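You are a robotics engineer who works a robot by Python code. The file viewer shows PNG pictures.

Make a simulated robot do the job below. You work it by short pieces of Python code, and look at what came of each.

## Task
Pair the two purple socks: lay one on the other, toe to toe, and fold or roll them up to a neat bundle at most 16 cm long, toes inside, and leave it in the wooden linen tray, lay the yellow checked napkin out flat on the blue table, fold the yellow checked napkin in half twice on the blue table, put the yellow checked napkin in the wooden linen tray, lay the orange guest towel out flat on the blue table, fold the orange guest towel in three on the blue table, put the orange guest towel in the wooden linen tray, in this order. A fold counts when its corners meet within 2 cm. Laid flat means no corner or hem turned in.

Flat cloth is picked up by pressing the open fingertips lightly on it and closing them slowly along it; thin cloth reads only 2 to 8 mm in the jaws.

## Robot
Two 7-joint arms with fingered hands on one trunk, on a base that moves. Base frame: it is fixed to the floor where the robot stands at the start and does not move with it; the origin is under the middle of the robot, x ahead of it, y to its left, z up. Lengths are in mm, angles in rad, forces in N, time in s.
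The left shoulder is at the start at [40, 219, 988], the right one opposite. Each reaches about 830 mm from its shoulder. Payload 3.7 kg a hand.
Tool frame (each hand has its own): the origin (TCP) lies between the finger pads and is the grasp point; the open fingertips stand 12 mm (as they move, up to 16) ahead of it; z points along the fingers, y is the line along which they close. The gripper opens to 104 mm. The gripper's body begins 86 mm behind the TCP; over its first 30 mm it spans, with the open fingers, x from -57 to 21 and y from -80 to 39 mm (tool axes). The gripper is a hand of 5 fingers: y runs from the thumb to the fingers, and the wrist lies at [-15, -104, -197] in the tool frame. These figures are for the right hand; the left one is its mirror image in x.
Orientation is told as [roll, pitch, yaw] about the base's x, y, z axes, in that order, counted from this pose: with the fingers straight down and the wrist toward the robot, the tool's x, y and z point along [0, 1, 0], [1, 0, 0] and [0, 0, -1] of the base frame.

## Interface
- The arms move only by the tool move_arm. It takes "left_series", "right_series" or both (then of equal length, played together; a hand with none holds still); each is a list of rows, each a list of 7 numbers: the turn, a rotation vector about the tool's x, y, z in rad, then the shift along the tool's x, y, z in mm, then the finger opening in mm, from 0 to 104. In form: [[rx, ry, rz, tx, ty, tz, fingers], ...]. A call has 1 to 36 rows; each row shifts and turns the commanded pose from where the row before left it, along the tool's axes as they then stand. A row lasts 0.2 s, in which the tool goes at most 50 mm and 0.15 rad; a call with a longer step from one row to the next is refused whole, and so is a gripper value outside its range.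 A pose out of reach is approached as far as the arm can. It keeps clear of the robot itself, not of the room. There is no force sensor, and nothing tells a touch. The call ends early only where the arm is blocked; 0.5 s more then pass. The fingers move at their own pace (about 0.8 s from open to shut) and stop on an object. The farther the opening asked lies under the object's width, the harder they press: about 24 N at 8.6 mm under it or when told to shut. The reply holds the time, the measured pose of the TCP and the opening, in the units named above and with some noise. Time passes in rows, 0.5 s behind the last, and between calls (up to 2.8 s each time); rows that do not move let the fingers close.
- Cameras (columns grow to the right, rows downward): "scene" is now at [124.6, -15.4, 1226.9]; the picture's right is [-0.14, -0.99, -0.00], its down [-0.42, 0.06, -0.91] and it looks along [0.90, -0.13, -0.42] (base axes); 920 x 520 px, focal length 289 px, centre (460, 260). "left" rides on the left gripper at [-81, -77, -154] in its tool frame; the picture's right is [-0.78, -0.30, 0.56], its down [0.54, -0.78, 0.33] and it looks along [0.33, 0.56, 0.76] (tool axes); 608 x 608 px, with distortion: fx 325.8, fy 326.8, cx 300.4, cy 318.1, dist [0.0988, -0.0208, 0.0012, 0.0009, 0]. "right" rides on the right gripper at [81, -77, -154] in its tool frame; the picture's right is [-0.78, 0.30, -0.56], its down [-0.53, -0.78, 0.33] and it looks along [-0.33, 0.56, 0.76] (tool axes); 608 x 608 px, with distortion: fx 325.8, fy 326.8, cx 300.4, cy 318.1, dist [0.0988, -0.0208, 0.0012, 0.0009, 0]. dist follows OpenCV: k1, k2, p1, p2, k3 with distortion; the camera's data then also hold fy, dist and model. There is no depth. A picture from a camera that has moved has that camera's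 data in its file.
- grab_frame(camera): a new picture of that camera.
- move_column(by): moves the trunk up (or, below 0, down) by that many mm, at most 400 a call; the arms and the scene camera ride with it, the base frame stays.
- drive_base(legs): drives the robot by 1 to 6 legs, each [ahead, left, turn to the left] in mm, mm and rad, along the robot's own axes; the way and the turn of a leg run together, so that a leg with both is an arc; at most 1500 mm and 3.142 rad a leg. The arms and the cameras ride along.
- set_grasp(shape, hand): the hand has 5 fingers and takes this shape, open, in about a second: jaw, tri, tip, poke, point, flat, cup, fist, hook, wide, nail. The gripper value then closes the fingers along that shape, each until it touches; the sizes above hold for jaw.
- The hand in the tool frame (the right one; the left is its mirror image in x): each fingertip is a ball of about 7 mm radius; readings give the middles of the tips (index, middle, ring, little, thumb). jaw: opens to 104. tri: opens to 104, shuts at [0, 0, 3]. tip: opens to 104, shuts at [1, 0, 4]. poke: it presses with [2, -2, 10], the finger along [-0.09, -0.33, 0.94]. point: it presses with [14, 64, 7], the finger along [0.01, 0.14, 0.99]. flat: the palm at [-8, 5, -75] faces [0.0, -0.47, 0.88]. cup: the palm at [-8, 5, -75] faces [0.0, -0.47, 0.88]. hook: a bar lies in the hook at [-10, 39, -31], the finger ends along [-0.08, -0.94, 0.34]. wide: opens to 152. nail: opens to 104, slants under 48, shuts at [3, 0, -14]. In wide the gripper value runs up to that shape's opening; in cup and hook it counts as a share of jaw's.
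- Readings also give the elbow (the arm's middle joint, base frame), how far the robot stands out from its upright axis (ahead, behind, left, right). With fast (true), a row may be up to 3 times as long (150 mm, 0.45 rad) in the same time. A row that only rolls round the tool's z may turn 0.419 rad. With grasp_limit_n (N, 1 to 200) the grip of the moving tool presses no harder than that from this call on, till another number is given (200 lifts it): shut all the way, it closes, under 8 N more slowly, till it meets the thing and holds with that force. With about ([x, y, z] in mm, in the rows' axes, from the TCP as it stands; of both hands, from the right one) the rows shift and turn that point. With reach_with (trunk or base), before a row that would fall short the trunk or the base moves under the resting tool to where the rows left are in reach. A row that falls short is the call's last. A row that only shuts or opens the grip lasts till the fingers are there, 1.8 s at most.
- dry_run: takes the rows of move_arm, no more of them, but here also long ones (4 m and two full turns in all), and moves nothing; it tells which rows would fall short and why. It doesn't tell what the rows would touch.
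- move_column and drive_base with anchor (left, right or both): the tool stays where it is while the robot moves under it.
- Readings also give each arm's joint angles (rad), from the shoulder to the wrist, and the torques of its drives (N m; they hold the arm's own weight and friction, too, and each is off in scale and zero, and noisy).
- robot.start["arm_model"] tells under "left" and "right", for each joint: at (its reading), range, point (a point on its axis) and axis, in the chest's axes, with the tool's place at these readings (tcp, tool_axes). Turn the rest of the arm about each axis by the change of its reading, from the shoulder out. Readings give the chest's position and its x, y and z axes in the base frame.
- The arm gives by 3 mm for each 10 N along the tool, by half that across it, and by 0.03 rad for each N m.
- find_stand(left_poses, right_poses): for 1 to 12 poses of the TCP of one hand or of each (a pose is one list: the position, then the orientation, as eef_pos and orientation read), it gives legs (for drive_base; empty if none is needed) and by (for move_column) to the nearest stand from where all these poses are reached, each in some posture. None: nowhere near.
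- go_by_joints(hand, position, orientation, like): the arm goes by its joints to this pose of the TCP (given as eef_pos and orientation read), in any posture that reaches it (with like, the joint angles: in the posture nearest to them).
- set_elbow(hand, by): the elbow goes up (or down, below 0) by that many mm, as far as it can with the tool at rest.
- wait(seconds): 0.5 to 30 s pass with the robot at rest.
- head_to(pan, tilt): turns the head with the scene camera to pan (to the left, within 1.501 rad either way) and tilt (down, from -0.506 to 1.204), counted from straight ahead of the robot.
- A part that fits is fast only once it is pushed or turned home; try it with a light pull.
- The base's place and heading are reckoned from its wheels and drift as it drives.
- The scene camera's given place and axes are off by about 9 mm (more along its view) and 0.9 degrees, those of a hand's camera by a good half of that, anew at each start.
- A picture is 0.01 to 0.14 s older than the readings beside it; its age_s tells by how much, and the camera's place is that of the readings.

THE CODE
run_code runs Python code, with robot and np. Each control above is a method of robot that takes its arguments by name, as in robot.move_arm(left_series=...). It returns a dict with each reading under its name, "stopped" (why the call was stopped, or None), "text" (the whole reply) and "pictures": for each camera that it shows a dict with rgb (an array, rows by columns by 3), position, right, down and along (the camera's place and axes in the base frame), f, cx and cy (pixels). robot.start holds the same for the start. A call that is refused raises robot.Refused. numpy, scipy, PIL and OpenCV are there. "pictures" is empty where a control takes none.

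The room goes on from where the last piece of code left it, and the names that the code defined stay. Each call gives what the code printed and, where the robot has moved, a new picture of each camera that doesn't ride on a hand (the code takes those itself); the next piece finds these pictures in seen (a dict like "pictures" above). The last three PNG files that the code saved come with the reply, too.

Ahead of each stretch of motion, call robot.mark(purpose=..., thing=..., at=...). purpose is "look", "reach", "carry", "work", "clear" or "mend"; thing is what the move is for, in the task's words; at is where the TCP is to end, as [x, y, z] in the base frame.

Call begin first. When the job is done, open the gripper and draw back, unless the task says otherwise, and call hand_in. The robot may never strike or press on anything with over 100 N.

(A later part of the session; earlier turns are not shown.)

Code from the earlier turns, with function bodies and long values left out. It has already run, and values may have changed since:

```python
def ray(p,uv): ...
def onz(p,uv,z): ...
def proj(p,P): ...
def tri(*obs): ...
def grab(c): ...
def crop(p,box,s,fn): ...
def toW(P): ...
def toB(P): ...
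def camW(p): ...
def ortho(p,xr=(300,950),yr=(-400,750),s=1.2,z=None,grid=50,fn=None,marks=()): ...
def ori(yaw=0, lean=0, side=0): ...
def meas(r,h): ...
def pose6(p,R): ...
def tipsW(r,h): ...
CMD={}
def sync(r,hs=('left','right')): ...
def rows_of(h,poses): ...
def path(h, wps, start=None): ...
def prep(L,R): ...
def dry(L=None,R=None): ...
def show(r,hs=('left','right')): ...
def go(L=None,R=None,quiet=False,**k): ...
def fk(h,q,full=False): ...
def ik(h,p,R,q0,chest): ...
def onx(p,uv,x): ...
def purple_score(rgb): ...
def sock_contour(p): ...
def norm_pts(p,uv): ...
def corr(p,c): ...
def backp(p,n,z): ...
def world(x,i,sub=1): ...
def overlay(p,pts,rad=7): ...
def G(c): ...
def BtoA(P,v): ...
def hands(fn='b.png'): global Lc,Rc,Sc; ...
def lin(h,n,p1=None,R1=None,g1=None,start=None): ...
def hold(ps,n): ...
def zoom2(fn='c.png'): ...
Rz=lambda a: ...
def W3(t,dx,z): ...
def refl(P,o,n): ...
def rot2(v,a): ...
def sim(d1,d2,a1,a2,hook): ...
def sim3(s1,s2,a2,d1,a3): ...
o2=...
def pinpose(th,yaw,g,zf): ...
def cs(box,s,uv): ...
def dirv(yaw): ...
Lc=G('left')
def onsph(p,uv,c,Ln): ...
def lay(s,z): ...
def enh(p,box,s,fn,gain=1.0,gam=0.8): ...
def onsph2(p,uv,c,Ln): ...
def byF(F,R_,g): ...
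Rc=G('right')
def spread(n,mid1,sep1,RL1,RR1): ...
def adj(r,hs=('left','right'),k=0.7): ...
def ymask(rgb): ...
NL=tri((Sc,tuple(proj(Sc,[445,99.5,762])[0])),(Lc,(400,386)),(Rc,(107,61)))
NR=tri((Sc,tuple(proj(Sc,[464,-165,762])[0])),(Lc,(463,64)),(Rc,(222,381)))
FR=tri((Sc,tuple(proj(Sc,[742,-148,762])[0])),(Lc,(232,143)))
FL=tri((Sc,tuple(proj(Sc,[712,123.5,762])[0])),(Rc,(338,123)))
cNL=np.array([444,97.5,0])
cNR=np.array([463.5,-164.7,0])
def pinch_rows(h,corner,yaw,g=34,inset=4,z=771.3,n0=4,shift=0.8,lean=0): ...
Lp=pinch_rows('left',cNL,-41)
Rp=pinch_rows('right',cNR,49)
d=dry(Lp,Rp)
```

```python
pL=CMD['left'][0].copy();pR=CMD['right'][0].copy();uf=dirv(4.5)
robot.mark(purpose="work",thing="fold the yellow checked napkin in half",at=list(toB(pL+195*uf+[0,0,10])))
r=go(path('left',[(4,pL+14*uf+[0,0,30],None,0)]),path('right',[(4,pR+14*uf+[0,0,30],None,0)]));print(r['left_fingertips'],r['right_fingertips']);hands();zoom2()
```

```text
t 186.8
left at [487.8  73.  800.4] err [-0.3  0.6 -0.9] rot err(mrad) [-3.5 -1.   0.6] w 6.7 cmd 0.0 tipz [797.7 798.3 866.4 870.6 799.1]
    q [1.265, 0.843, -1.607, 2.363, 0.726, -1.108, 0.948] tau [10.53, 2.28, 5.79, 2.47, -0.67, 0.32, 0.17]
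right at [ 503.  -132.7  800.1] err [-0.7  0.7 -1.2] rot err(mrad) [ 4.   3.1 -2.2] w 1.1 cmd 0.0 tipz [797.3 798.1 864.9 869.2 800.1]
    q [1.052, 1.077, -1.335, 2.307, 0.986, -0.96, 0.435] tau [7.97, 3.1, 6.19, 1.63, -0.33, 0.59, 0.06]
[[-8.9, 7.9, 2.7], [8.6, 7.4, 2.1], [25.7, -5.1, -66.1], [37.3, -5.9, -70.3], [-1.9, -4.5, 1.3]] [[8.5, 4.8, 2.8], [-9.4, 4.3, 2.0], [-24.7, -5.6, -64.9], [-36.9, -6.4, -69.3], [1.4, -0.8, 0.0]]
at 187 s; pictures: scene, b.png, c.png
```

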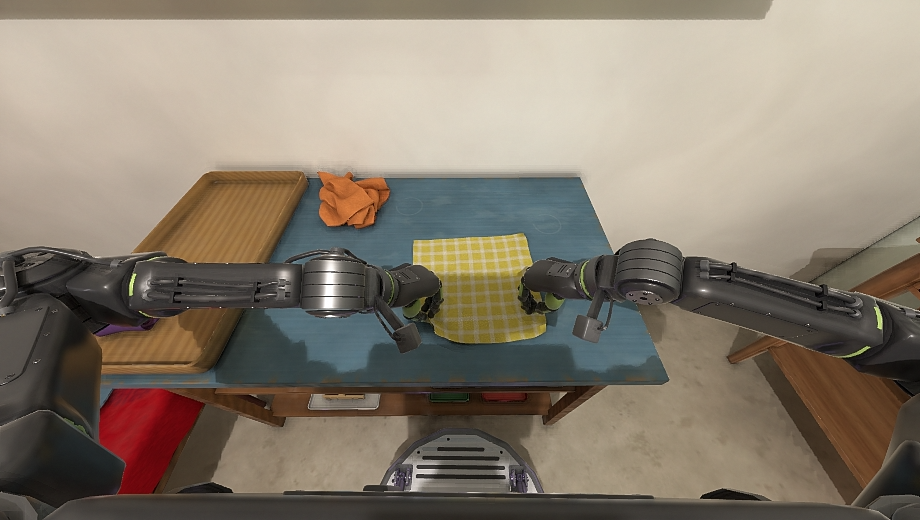

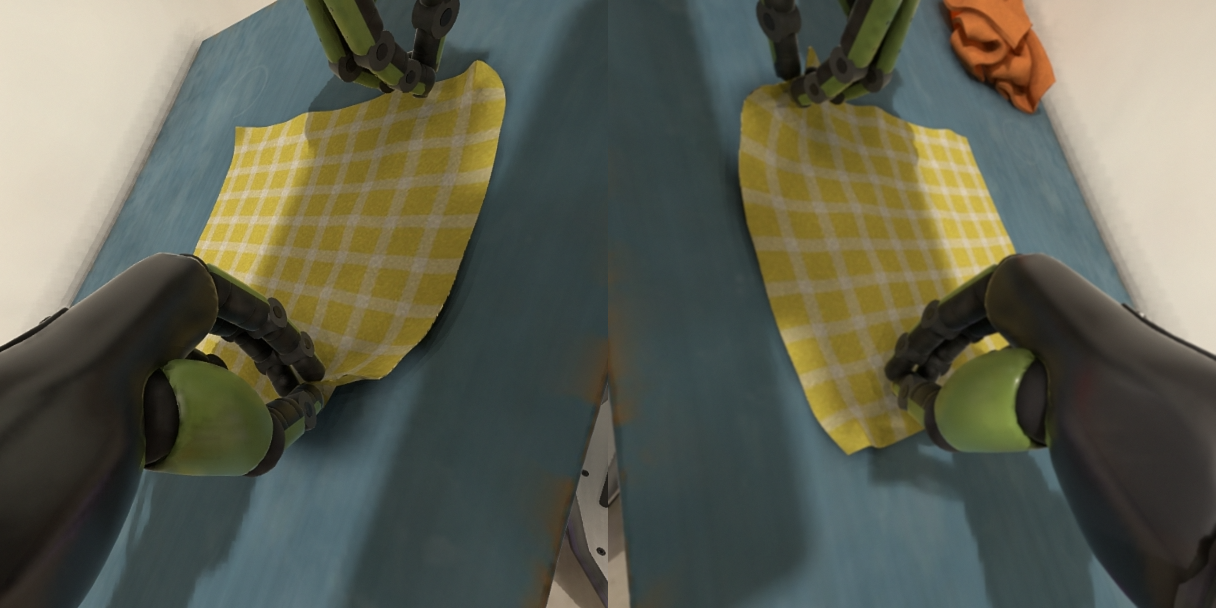

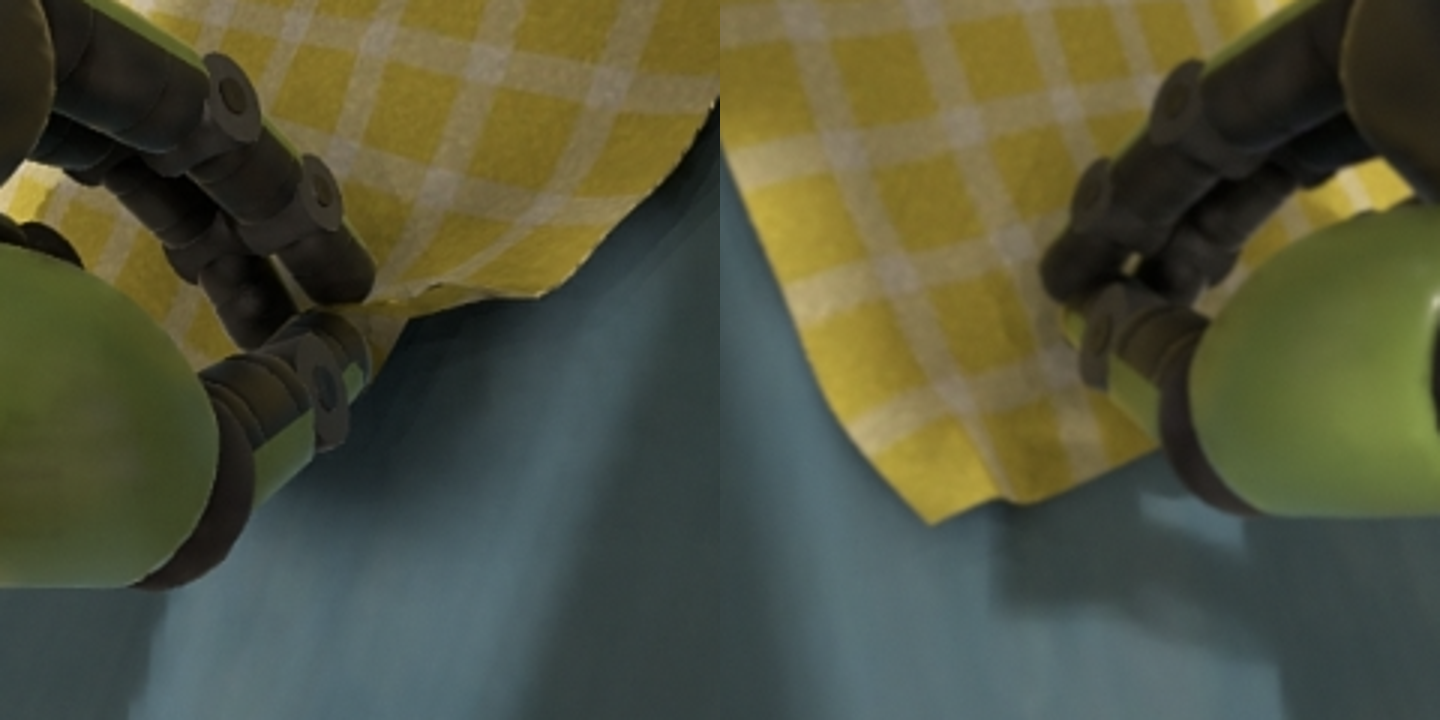

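```python
c=onz(Rc,cs((170,280),3,(932-720,525)),763);print(c,tri((Rc,cs((170,280),3,(212,525))),(Lc,(478,60))))
adj(r,('right',))
u=dirv(49);g=44;p=np.array([c[0],c[1],771.0])+(6+7+g/2)*u
Rp=path('right',[(4,p+[0,0,22],ori(49,2),g),(4,p,None,g)])
Rp+=lin('right',5,p+10*u,None,20,start=Rp[-1])
robot.mark(purpose="mend",thing="near right corner of the yellow checked napkin, slipped out",at=list(toB(p)))
r=go(None,Rp,grasp_limit_n=10);print(r['right_fingertips']);hands();zoom2();enh(Lc,(320,0,520,140),5,'a.png',1.3)
```

```text
[ 475.1 -159.   763. ] (array([ 476.7, -157.2,  773.8]), [5.8, 5.8])
t 189.9
right at [ 503.7 -125.   772.6] err [-0.9  0.1  1.6] rot err(mrad) [-4.4  2.5  1.8] w 23.7 cmd 20.0 tipz [769.2 768.9 828.5 835.  769.7]
    q [0.97, 1.052, -1.36, 2.271, 0.871, -0.888, 0.449] tau [7.35, 2.96, 5.75, 2.08, -0.18, 0.15, -0.01]
[[9.0, 18.5, 3.9], [-8.7, 19.6, 4.3], [-25.3, -6.7, -56.1], [-36.1, -7.6, -62.6], [-0.3, -15.7, 2.4]]
at 190 s; pictures: scene, b.png, c.png, a.png
```

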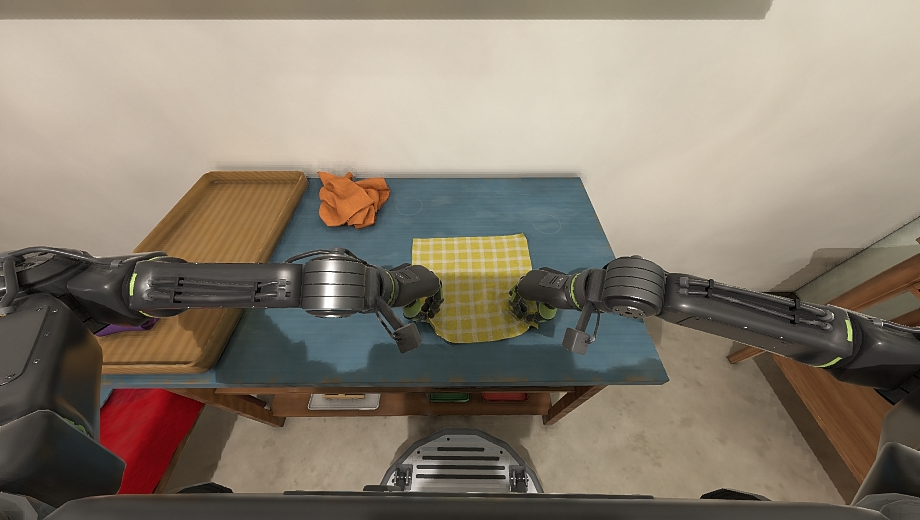

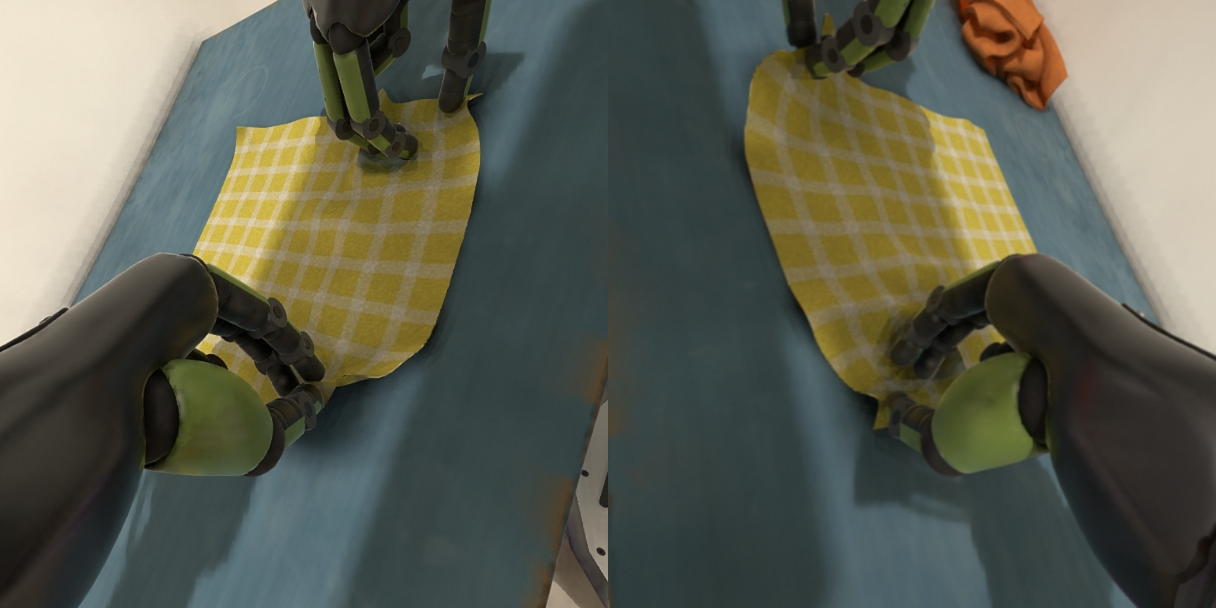

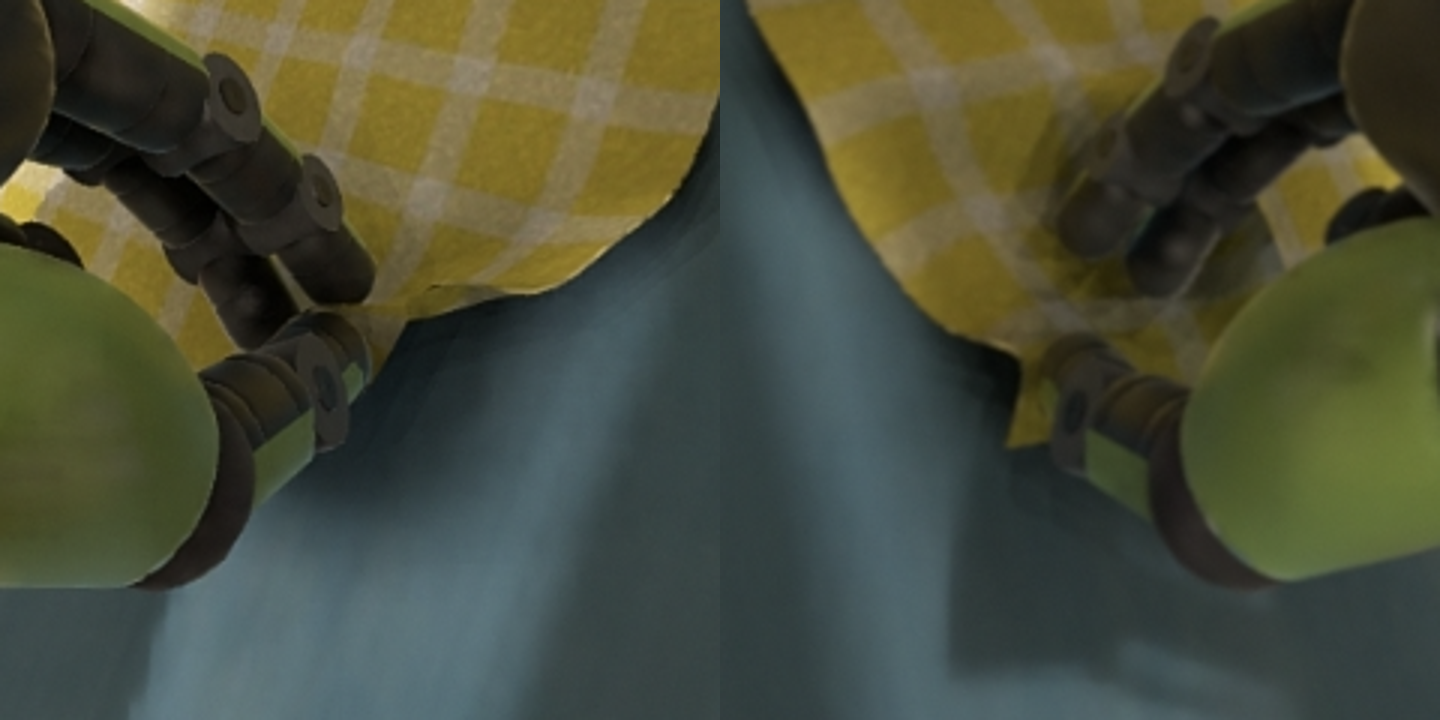

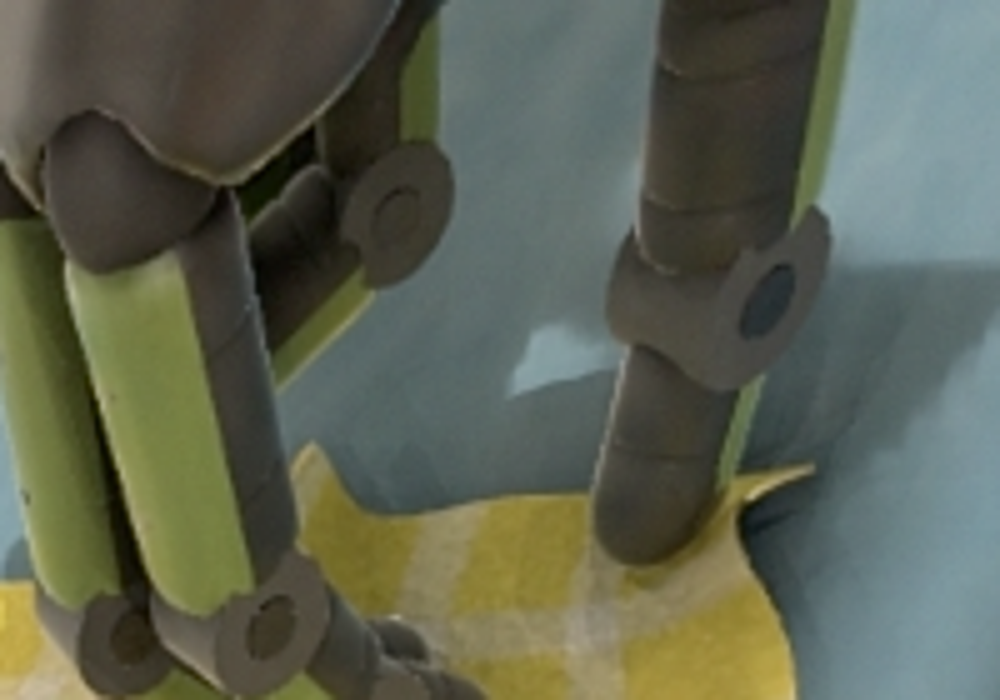

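```python
def pose_F(F,yaw,g,dz=2.8,zf=3.8):
    span=14+g;ln=np.degrees(np.arcsin(min(dz/span,0.15)));R_=ori(yaw,ln)
    return np.array(F,float)-R_@[0,span/2,zf],R_,g
F=tipsW(r,'right')[:2].mean(0);F[:2]+=[0.9,0];F[2]=768.4
Rp=[pose_F(F+[0,0,.6],49,g,dz=0) for g in(30,38,46)]
F[2]=767.7
Rp+=[pose_F(F,49,46)]*2+[pose_F(F,49,g) for g in(41,36,31,26,21)]
r=go(None,Rp,grasp_limit_n=10);print(r['right_fingertips']);hands();zoom2();enh(Lc,(320,0,520,180),5,'a.png',1.3)
```

```text
t 193.3
right at [ 504.4 -123.   770.2] err [-1.   0.8  0.1] rot err(mrad) [-8.   1.6  6.5] w 21.5 cmd 21 tipz [769.1 769.5 833.8 840.2 769.5]
    q [0.956, 1.072, -1.379, 2.276, 0.817, -0.824, 0.466] tau [6.89, 3.09, 6.24, 2.05, -0.35, 0.65, 0.1]
[[8.2, 11.9, 1.9], [-8.5, 13.2, 1.7], [-24.6, -4.9, -64.0], [-37.1, -5.8, -70.5], [1.6, -9.4, 0.0]]
at 194 s; pictures: scene, b.png, c.png, a.png
```

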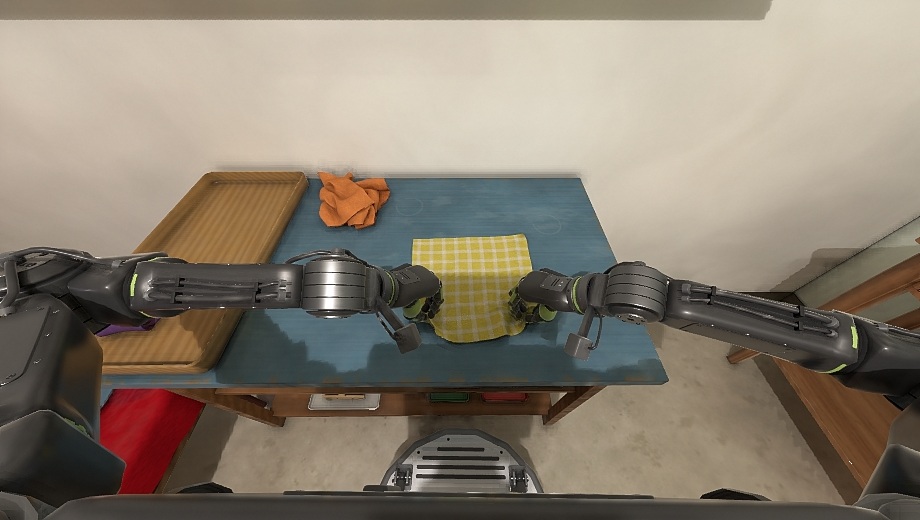

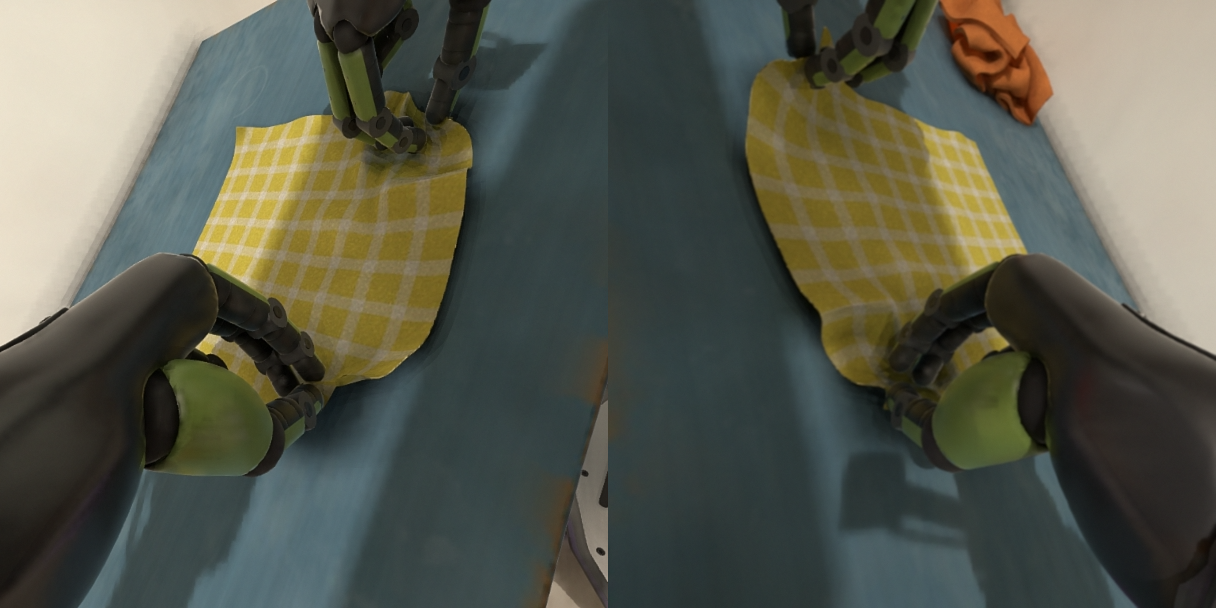

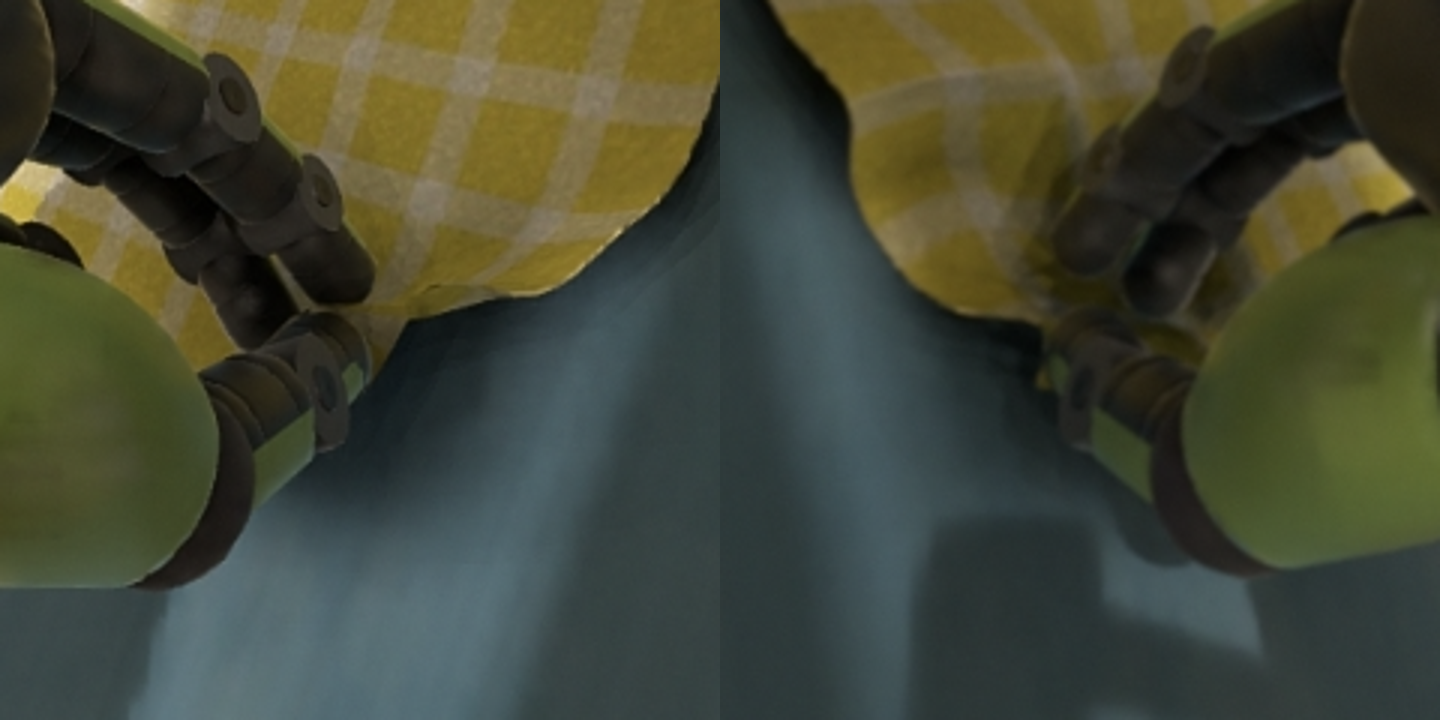

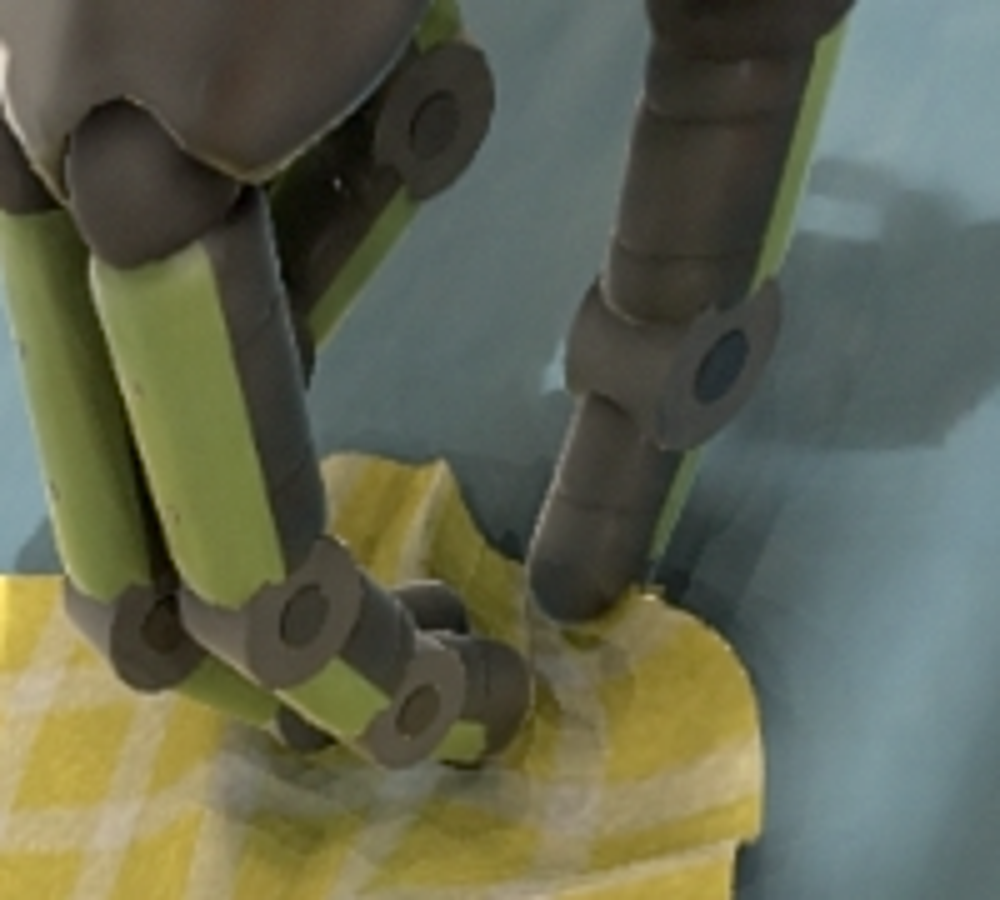

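```python
u=dirv(49);T=tipsW(r,'right')[4].copy();print(T)
p=np.array([T[0],T[1],0])-1*u+30*u
Rp=path('right',[(2,CMD['right'][0]+[0,0,5],None,24),(3,p+[0,0,778],ori(49,2),46),(3,p+[0,0,769.0],None,46)])
Rp+=lin('right',7,p-6*u+[0,0,768.0],ori(49,4),16,start=Rp[-1])
r=go(None,Rp,grasp_limit_n=10);print(r['right_fingertips']);hands();zoom2();enh(Lc,(320,20,520,200),5,'a.png',1.3)
```

```text
[ 497.1 -129.1  769.5]
t 197.1
right at [ 512.7 -111.6  770.3] err [0.5 0.2 2.3] rot err(mrad) [ 2.3 -0.7  1.9] w 14.2 cmd 16.0 tipz [768.3 769.3 834.3 840.4 769.8]
    q [0.962, 1.016, -1.368, 2.248, 0.815, -0.855, 0.482] tau [6.51, 3.81, 5.22, 1.18, -0.18, 0.14, -0.03]
[[8.0, 12.1, 2.9], [-8.9, 10.4, 1.7], [-25.1, -5.1, -64.6], [-36.7, -5.3, -70.7], [1.2, -5.7, 0.1]]
at 197 s; pictures: scene, b.png, c.png, a.png
```

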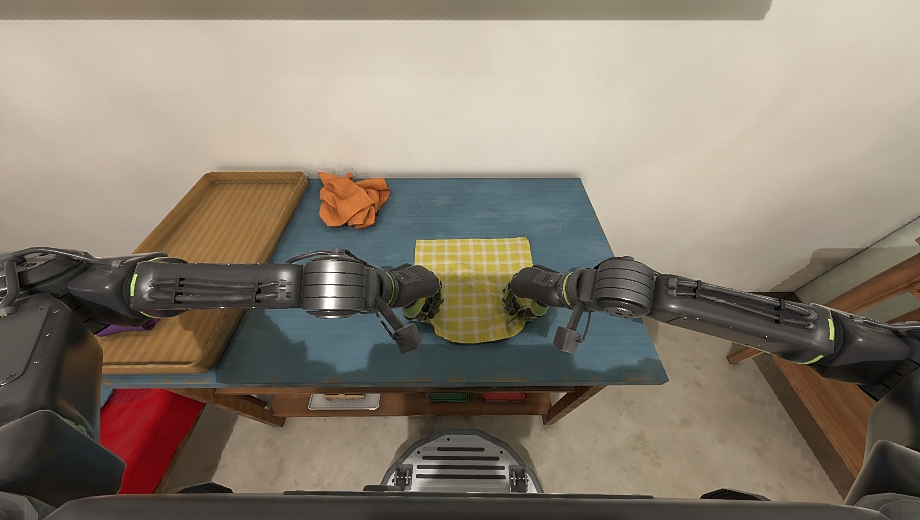

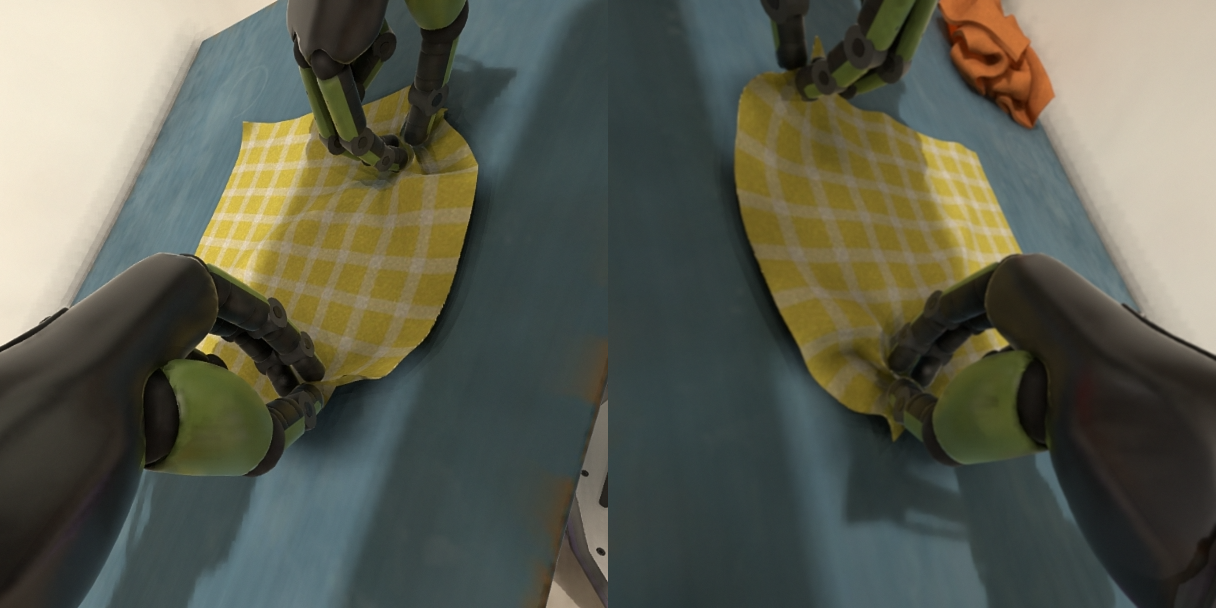

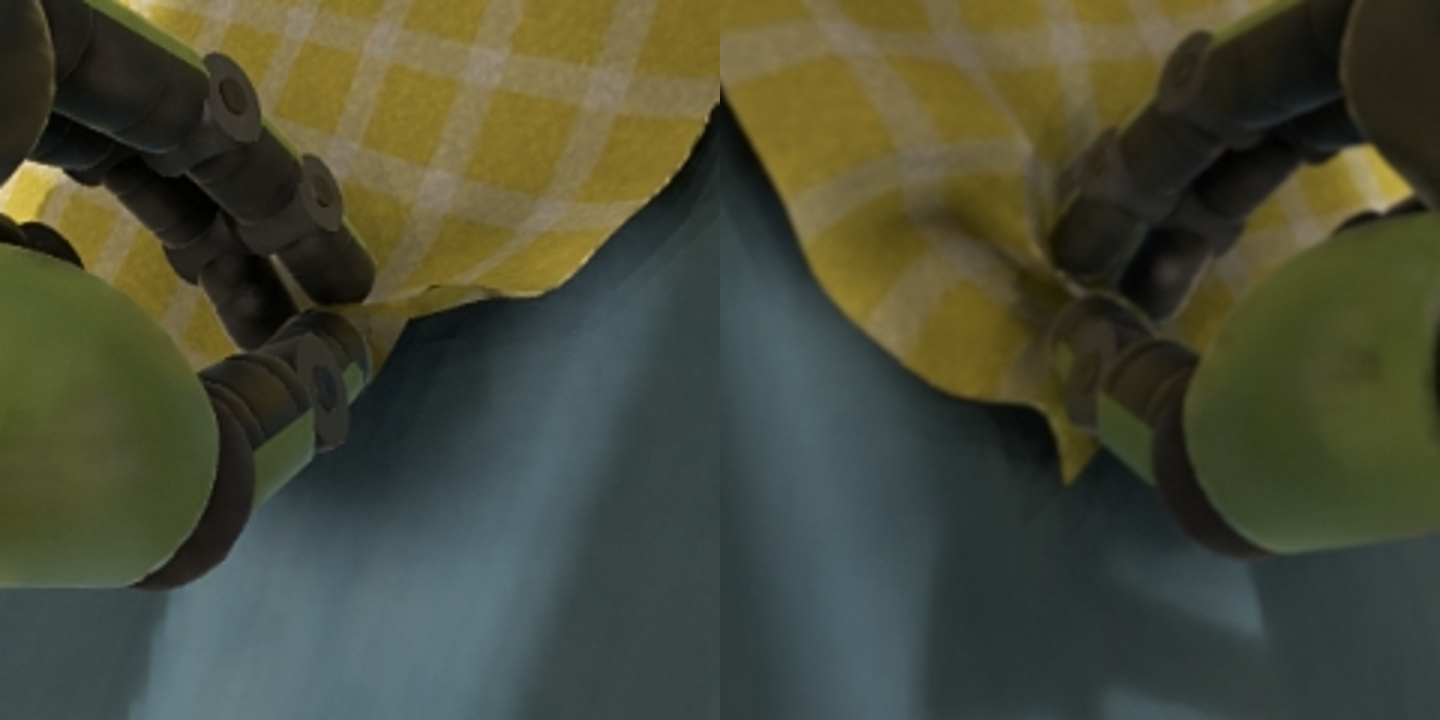

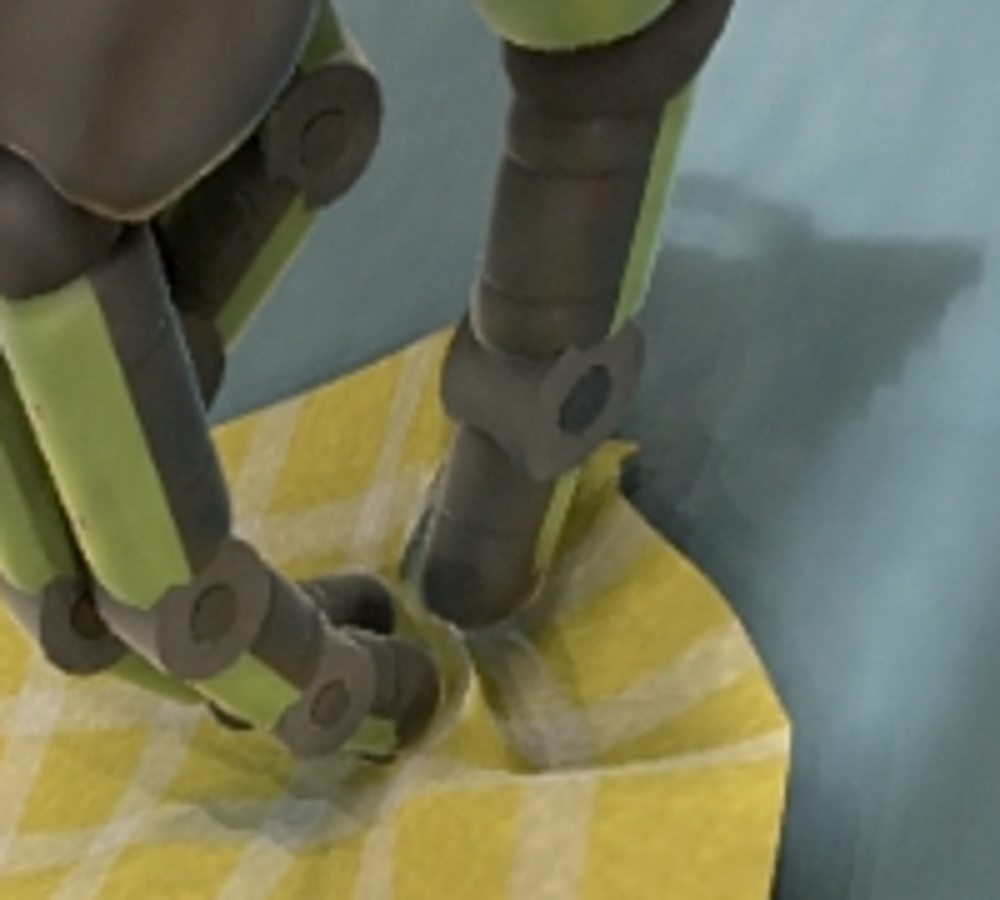

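```python
p0=CMD['right'][0].copy()
Rp=lin('right',3,p0-14*u+[0,0,3],ori(49,2),42)
Rp+=path('right',[(2,Rp[-1][0]+[0,-2,20],ori(56,1),42),(5,[492,-138,805],ori(90,2),40)],start=Rp[-1])
r=go(None,Rp);adj(r,('right',));hands();o2([Sc,Rc],(420,600),(-210,-30),763,s=3.5)
```

```text
t 199.8
right at [ 491.8 -137.1  803.9] err [-0.2  0.9 -1.1] rot err(mrad) [1.1 4.  1.3] w 40.9 cmd 40.0 tipz [801.6 802.  859.3 865.5 799.9]
    q [1.152, 1.056, -1.381, 2.07, 1.737, -0.958, -0.717] tau [8.39, 2.57, 7.45, 1.42, 0.31, 0.4, 0.07]
at 200 s; pictures: scene, b.png, a.png
```

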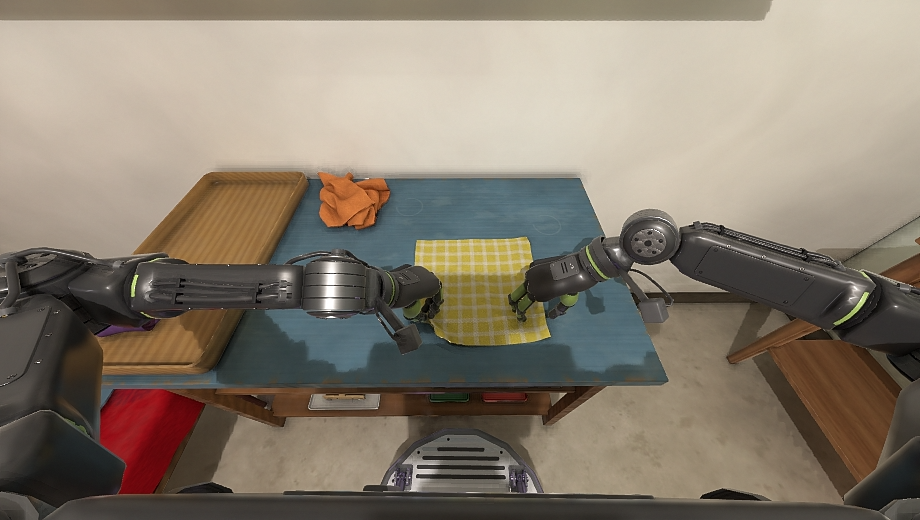

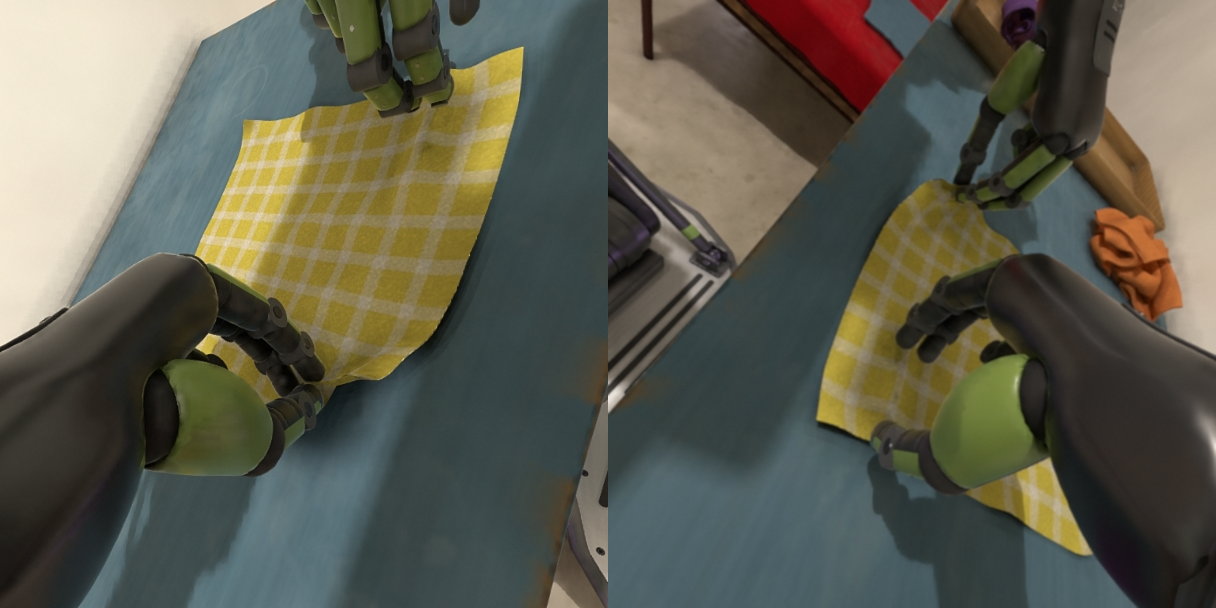

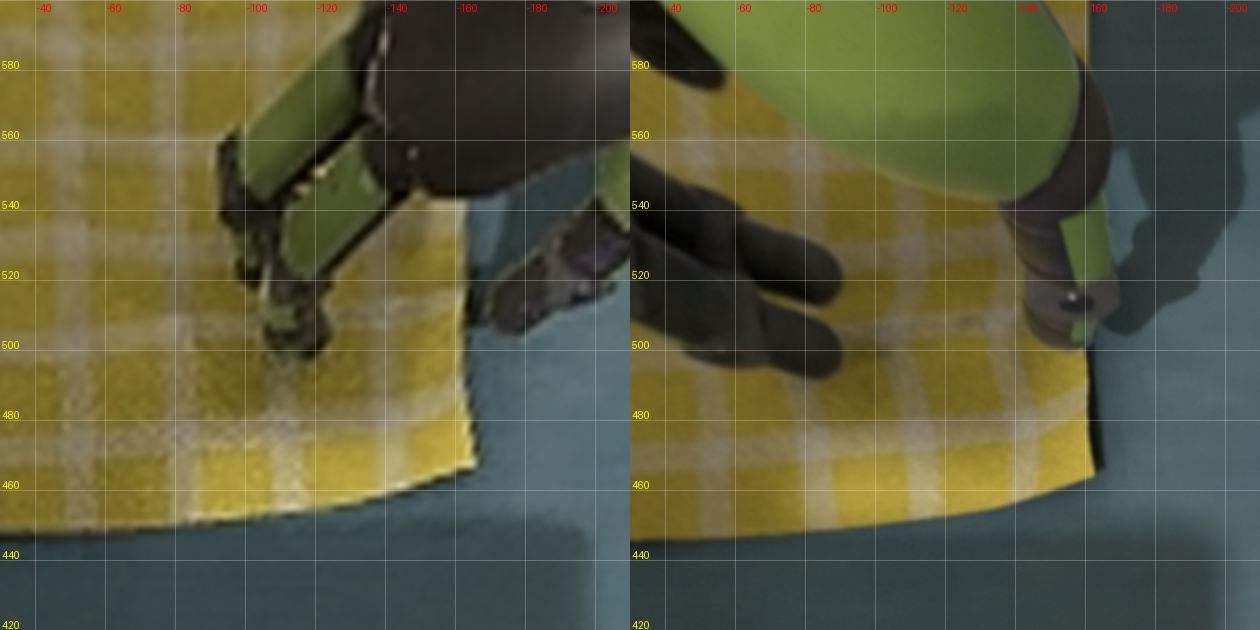

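```python
def pinch2(h,T,yaw,g=40,z=769.3,n0=3,shift=0.7,gend=4,up=14):
    u=dirv(yaw);p=np.array([T[0],T[1],z])+(7+g/2)*u
    P=path(h,[(n0,p+[0,0,up],ori(yaw,2),g),(3,p,None,g)])
    P+=lin(h,8,p+shift*(g-gend)/2*u+[0,0,-1.2],ori(yaw,4),gend,start=P[-1])
    return P
Rp=pinch2('right',(477,-156),97)
Rp+=hold(lin('right',1,None,None,0,start=Rp[-1]),2)
r=go(None,Rp,grasp_limit_n=10);print(r['right_fingertips']);hands();zoom2();enh(Lc,(340,10,540,190),5,'a.png',1.3)
```

```text
t 203.7
right at [ 470.7 -115.6  770. ] err [-1.5  1.1  1.9] rot err(mrad) [-1.3 -4.2 -2.2] w 7.1 cmd 0.0 tipz [766.8 769.4 834.7 839.6 769.2]
    q [1.065, 1.0, -1.407, 2.054, 1.716, -0.918, -0.838] tau [7.52, 3.46, 5.67, 0.91, -0.16, 0.04, -0.09]
[[7.7, 4.5, 3.5], [-8.8, 4.0, 0.9], [-25.0, -6.6, -65.2], [-36.1, -6.4, -70.1], [1.7, -4.9, 0.5]]
at 204 s; pictures: scene, b.png, c.png, a.png
```

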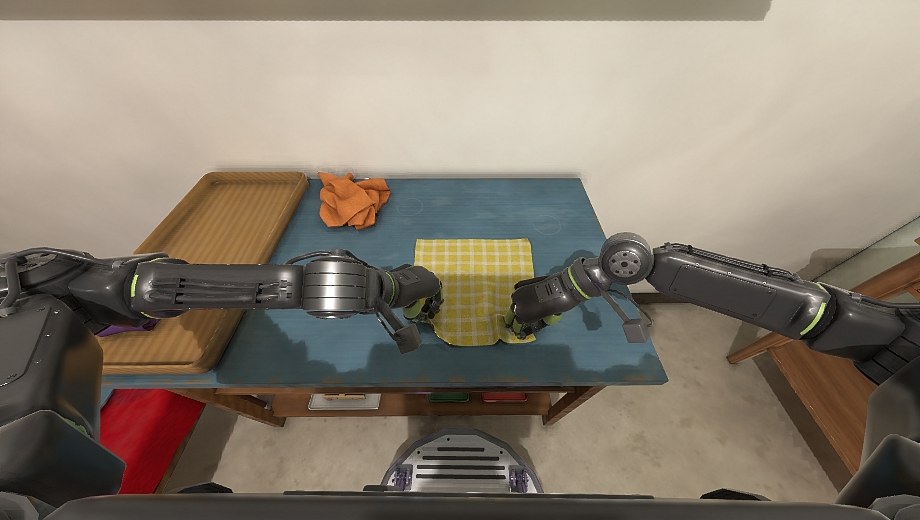

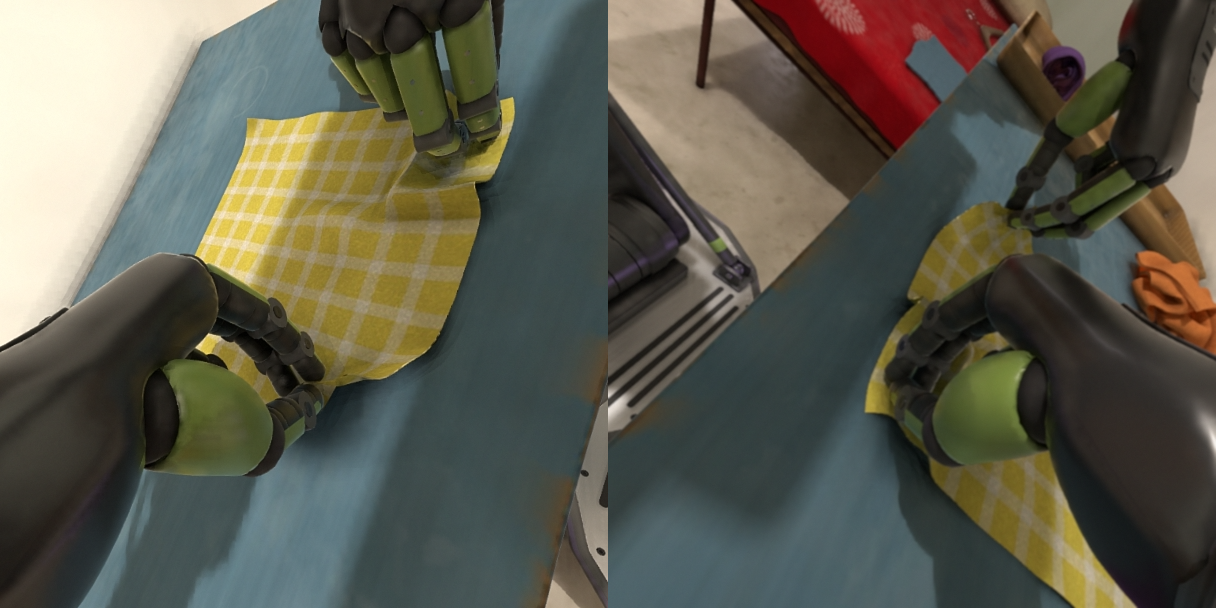

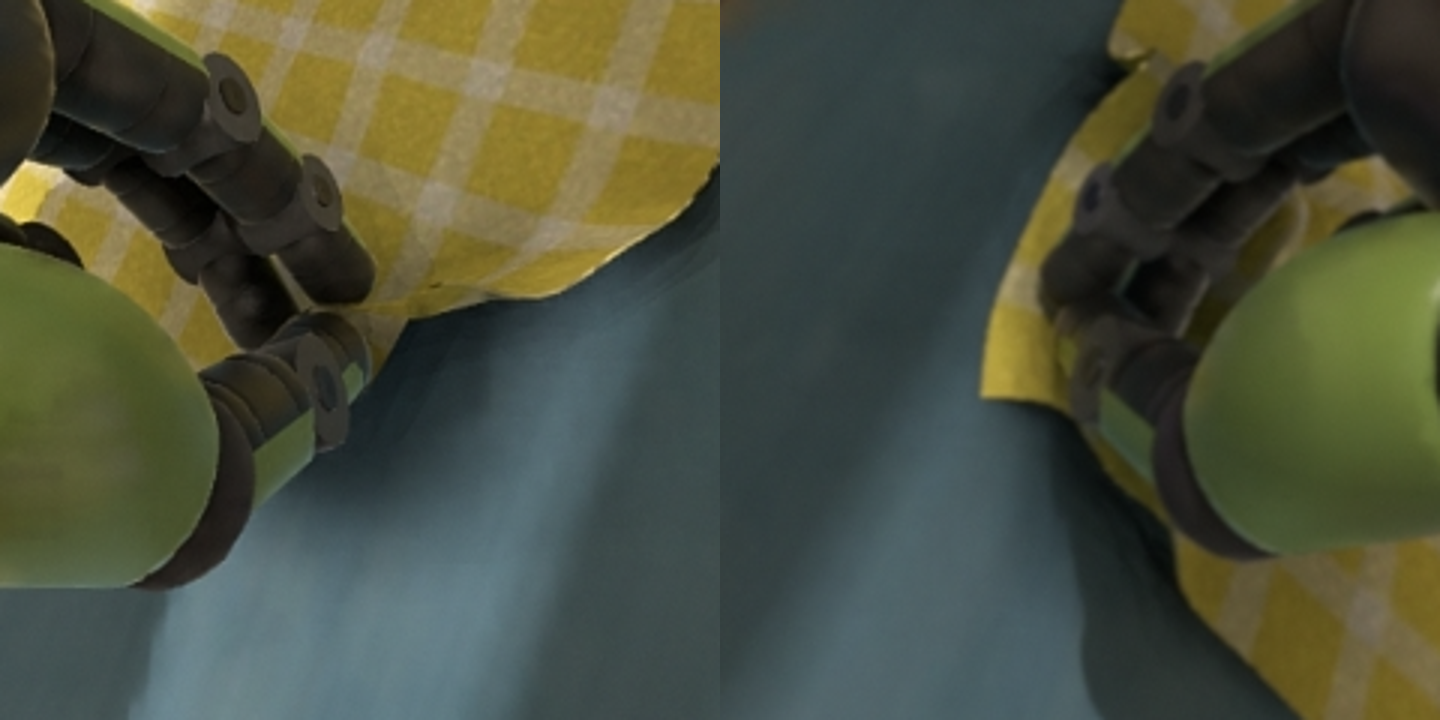

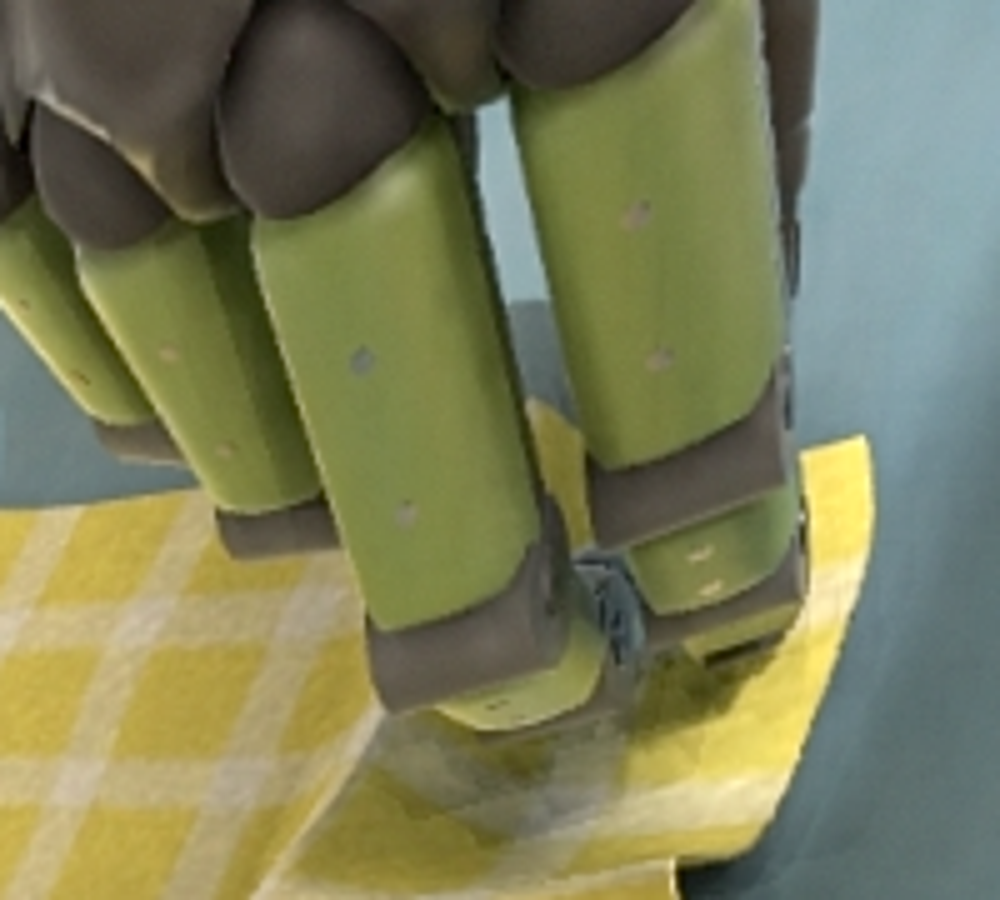

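```python
r=go(None,path('right',[(4,CMD['right'][0]+[14,-8,32],ori(92,0),0)]));print(r['right_fingertips']);hands();zoom2();enh(Lc,(320,10,540,190),5,'a.png',1.3)
```

```text
t 205.0
right at [ 484.6 -124.9  801.8] err [-1.5 -0.2  1.7] rot err(mrad) [-4.  -1.1 -2.7] w 0.0 cmd 0.0 tipz [798.  797.8 857.1 863.2 797.9]
    q [1.154, 1.005, -1.382, 2.089, 1.665, -0.997, -0.649] tau [9.18, 2.06, 6.71, 2.0, 0.28, 0.39, 0.11]
[[8.7, 1.3, 3.8], [-7.5, 2.6, 4.0], [-24.6, -6.9, -55.2], [-35.4, -8.6, -61.3], [0.8, -6.0, 3.9]]
at 205 s; pictures: scene, b.png, c.png, a.png
```

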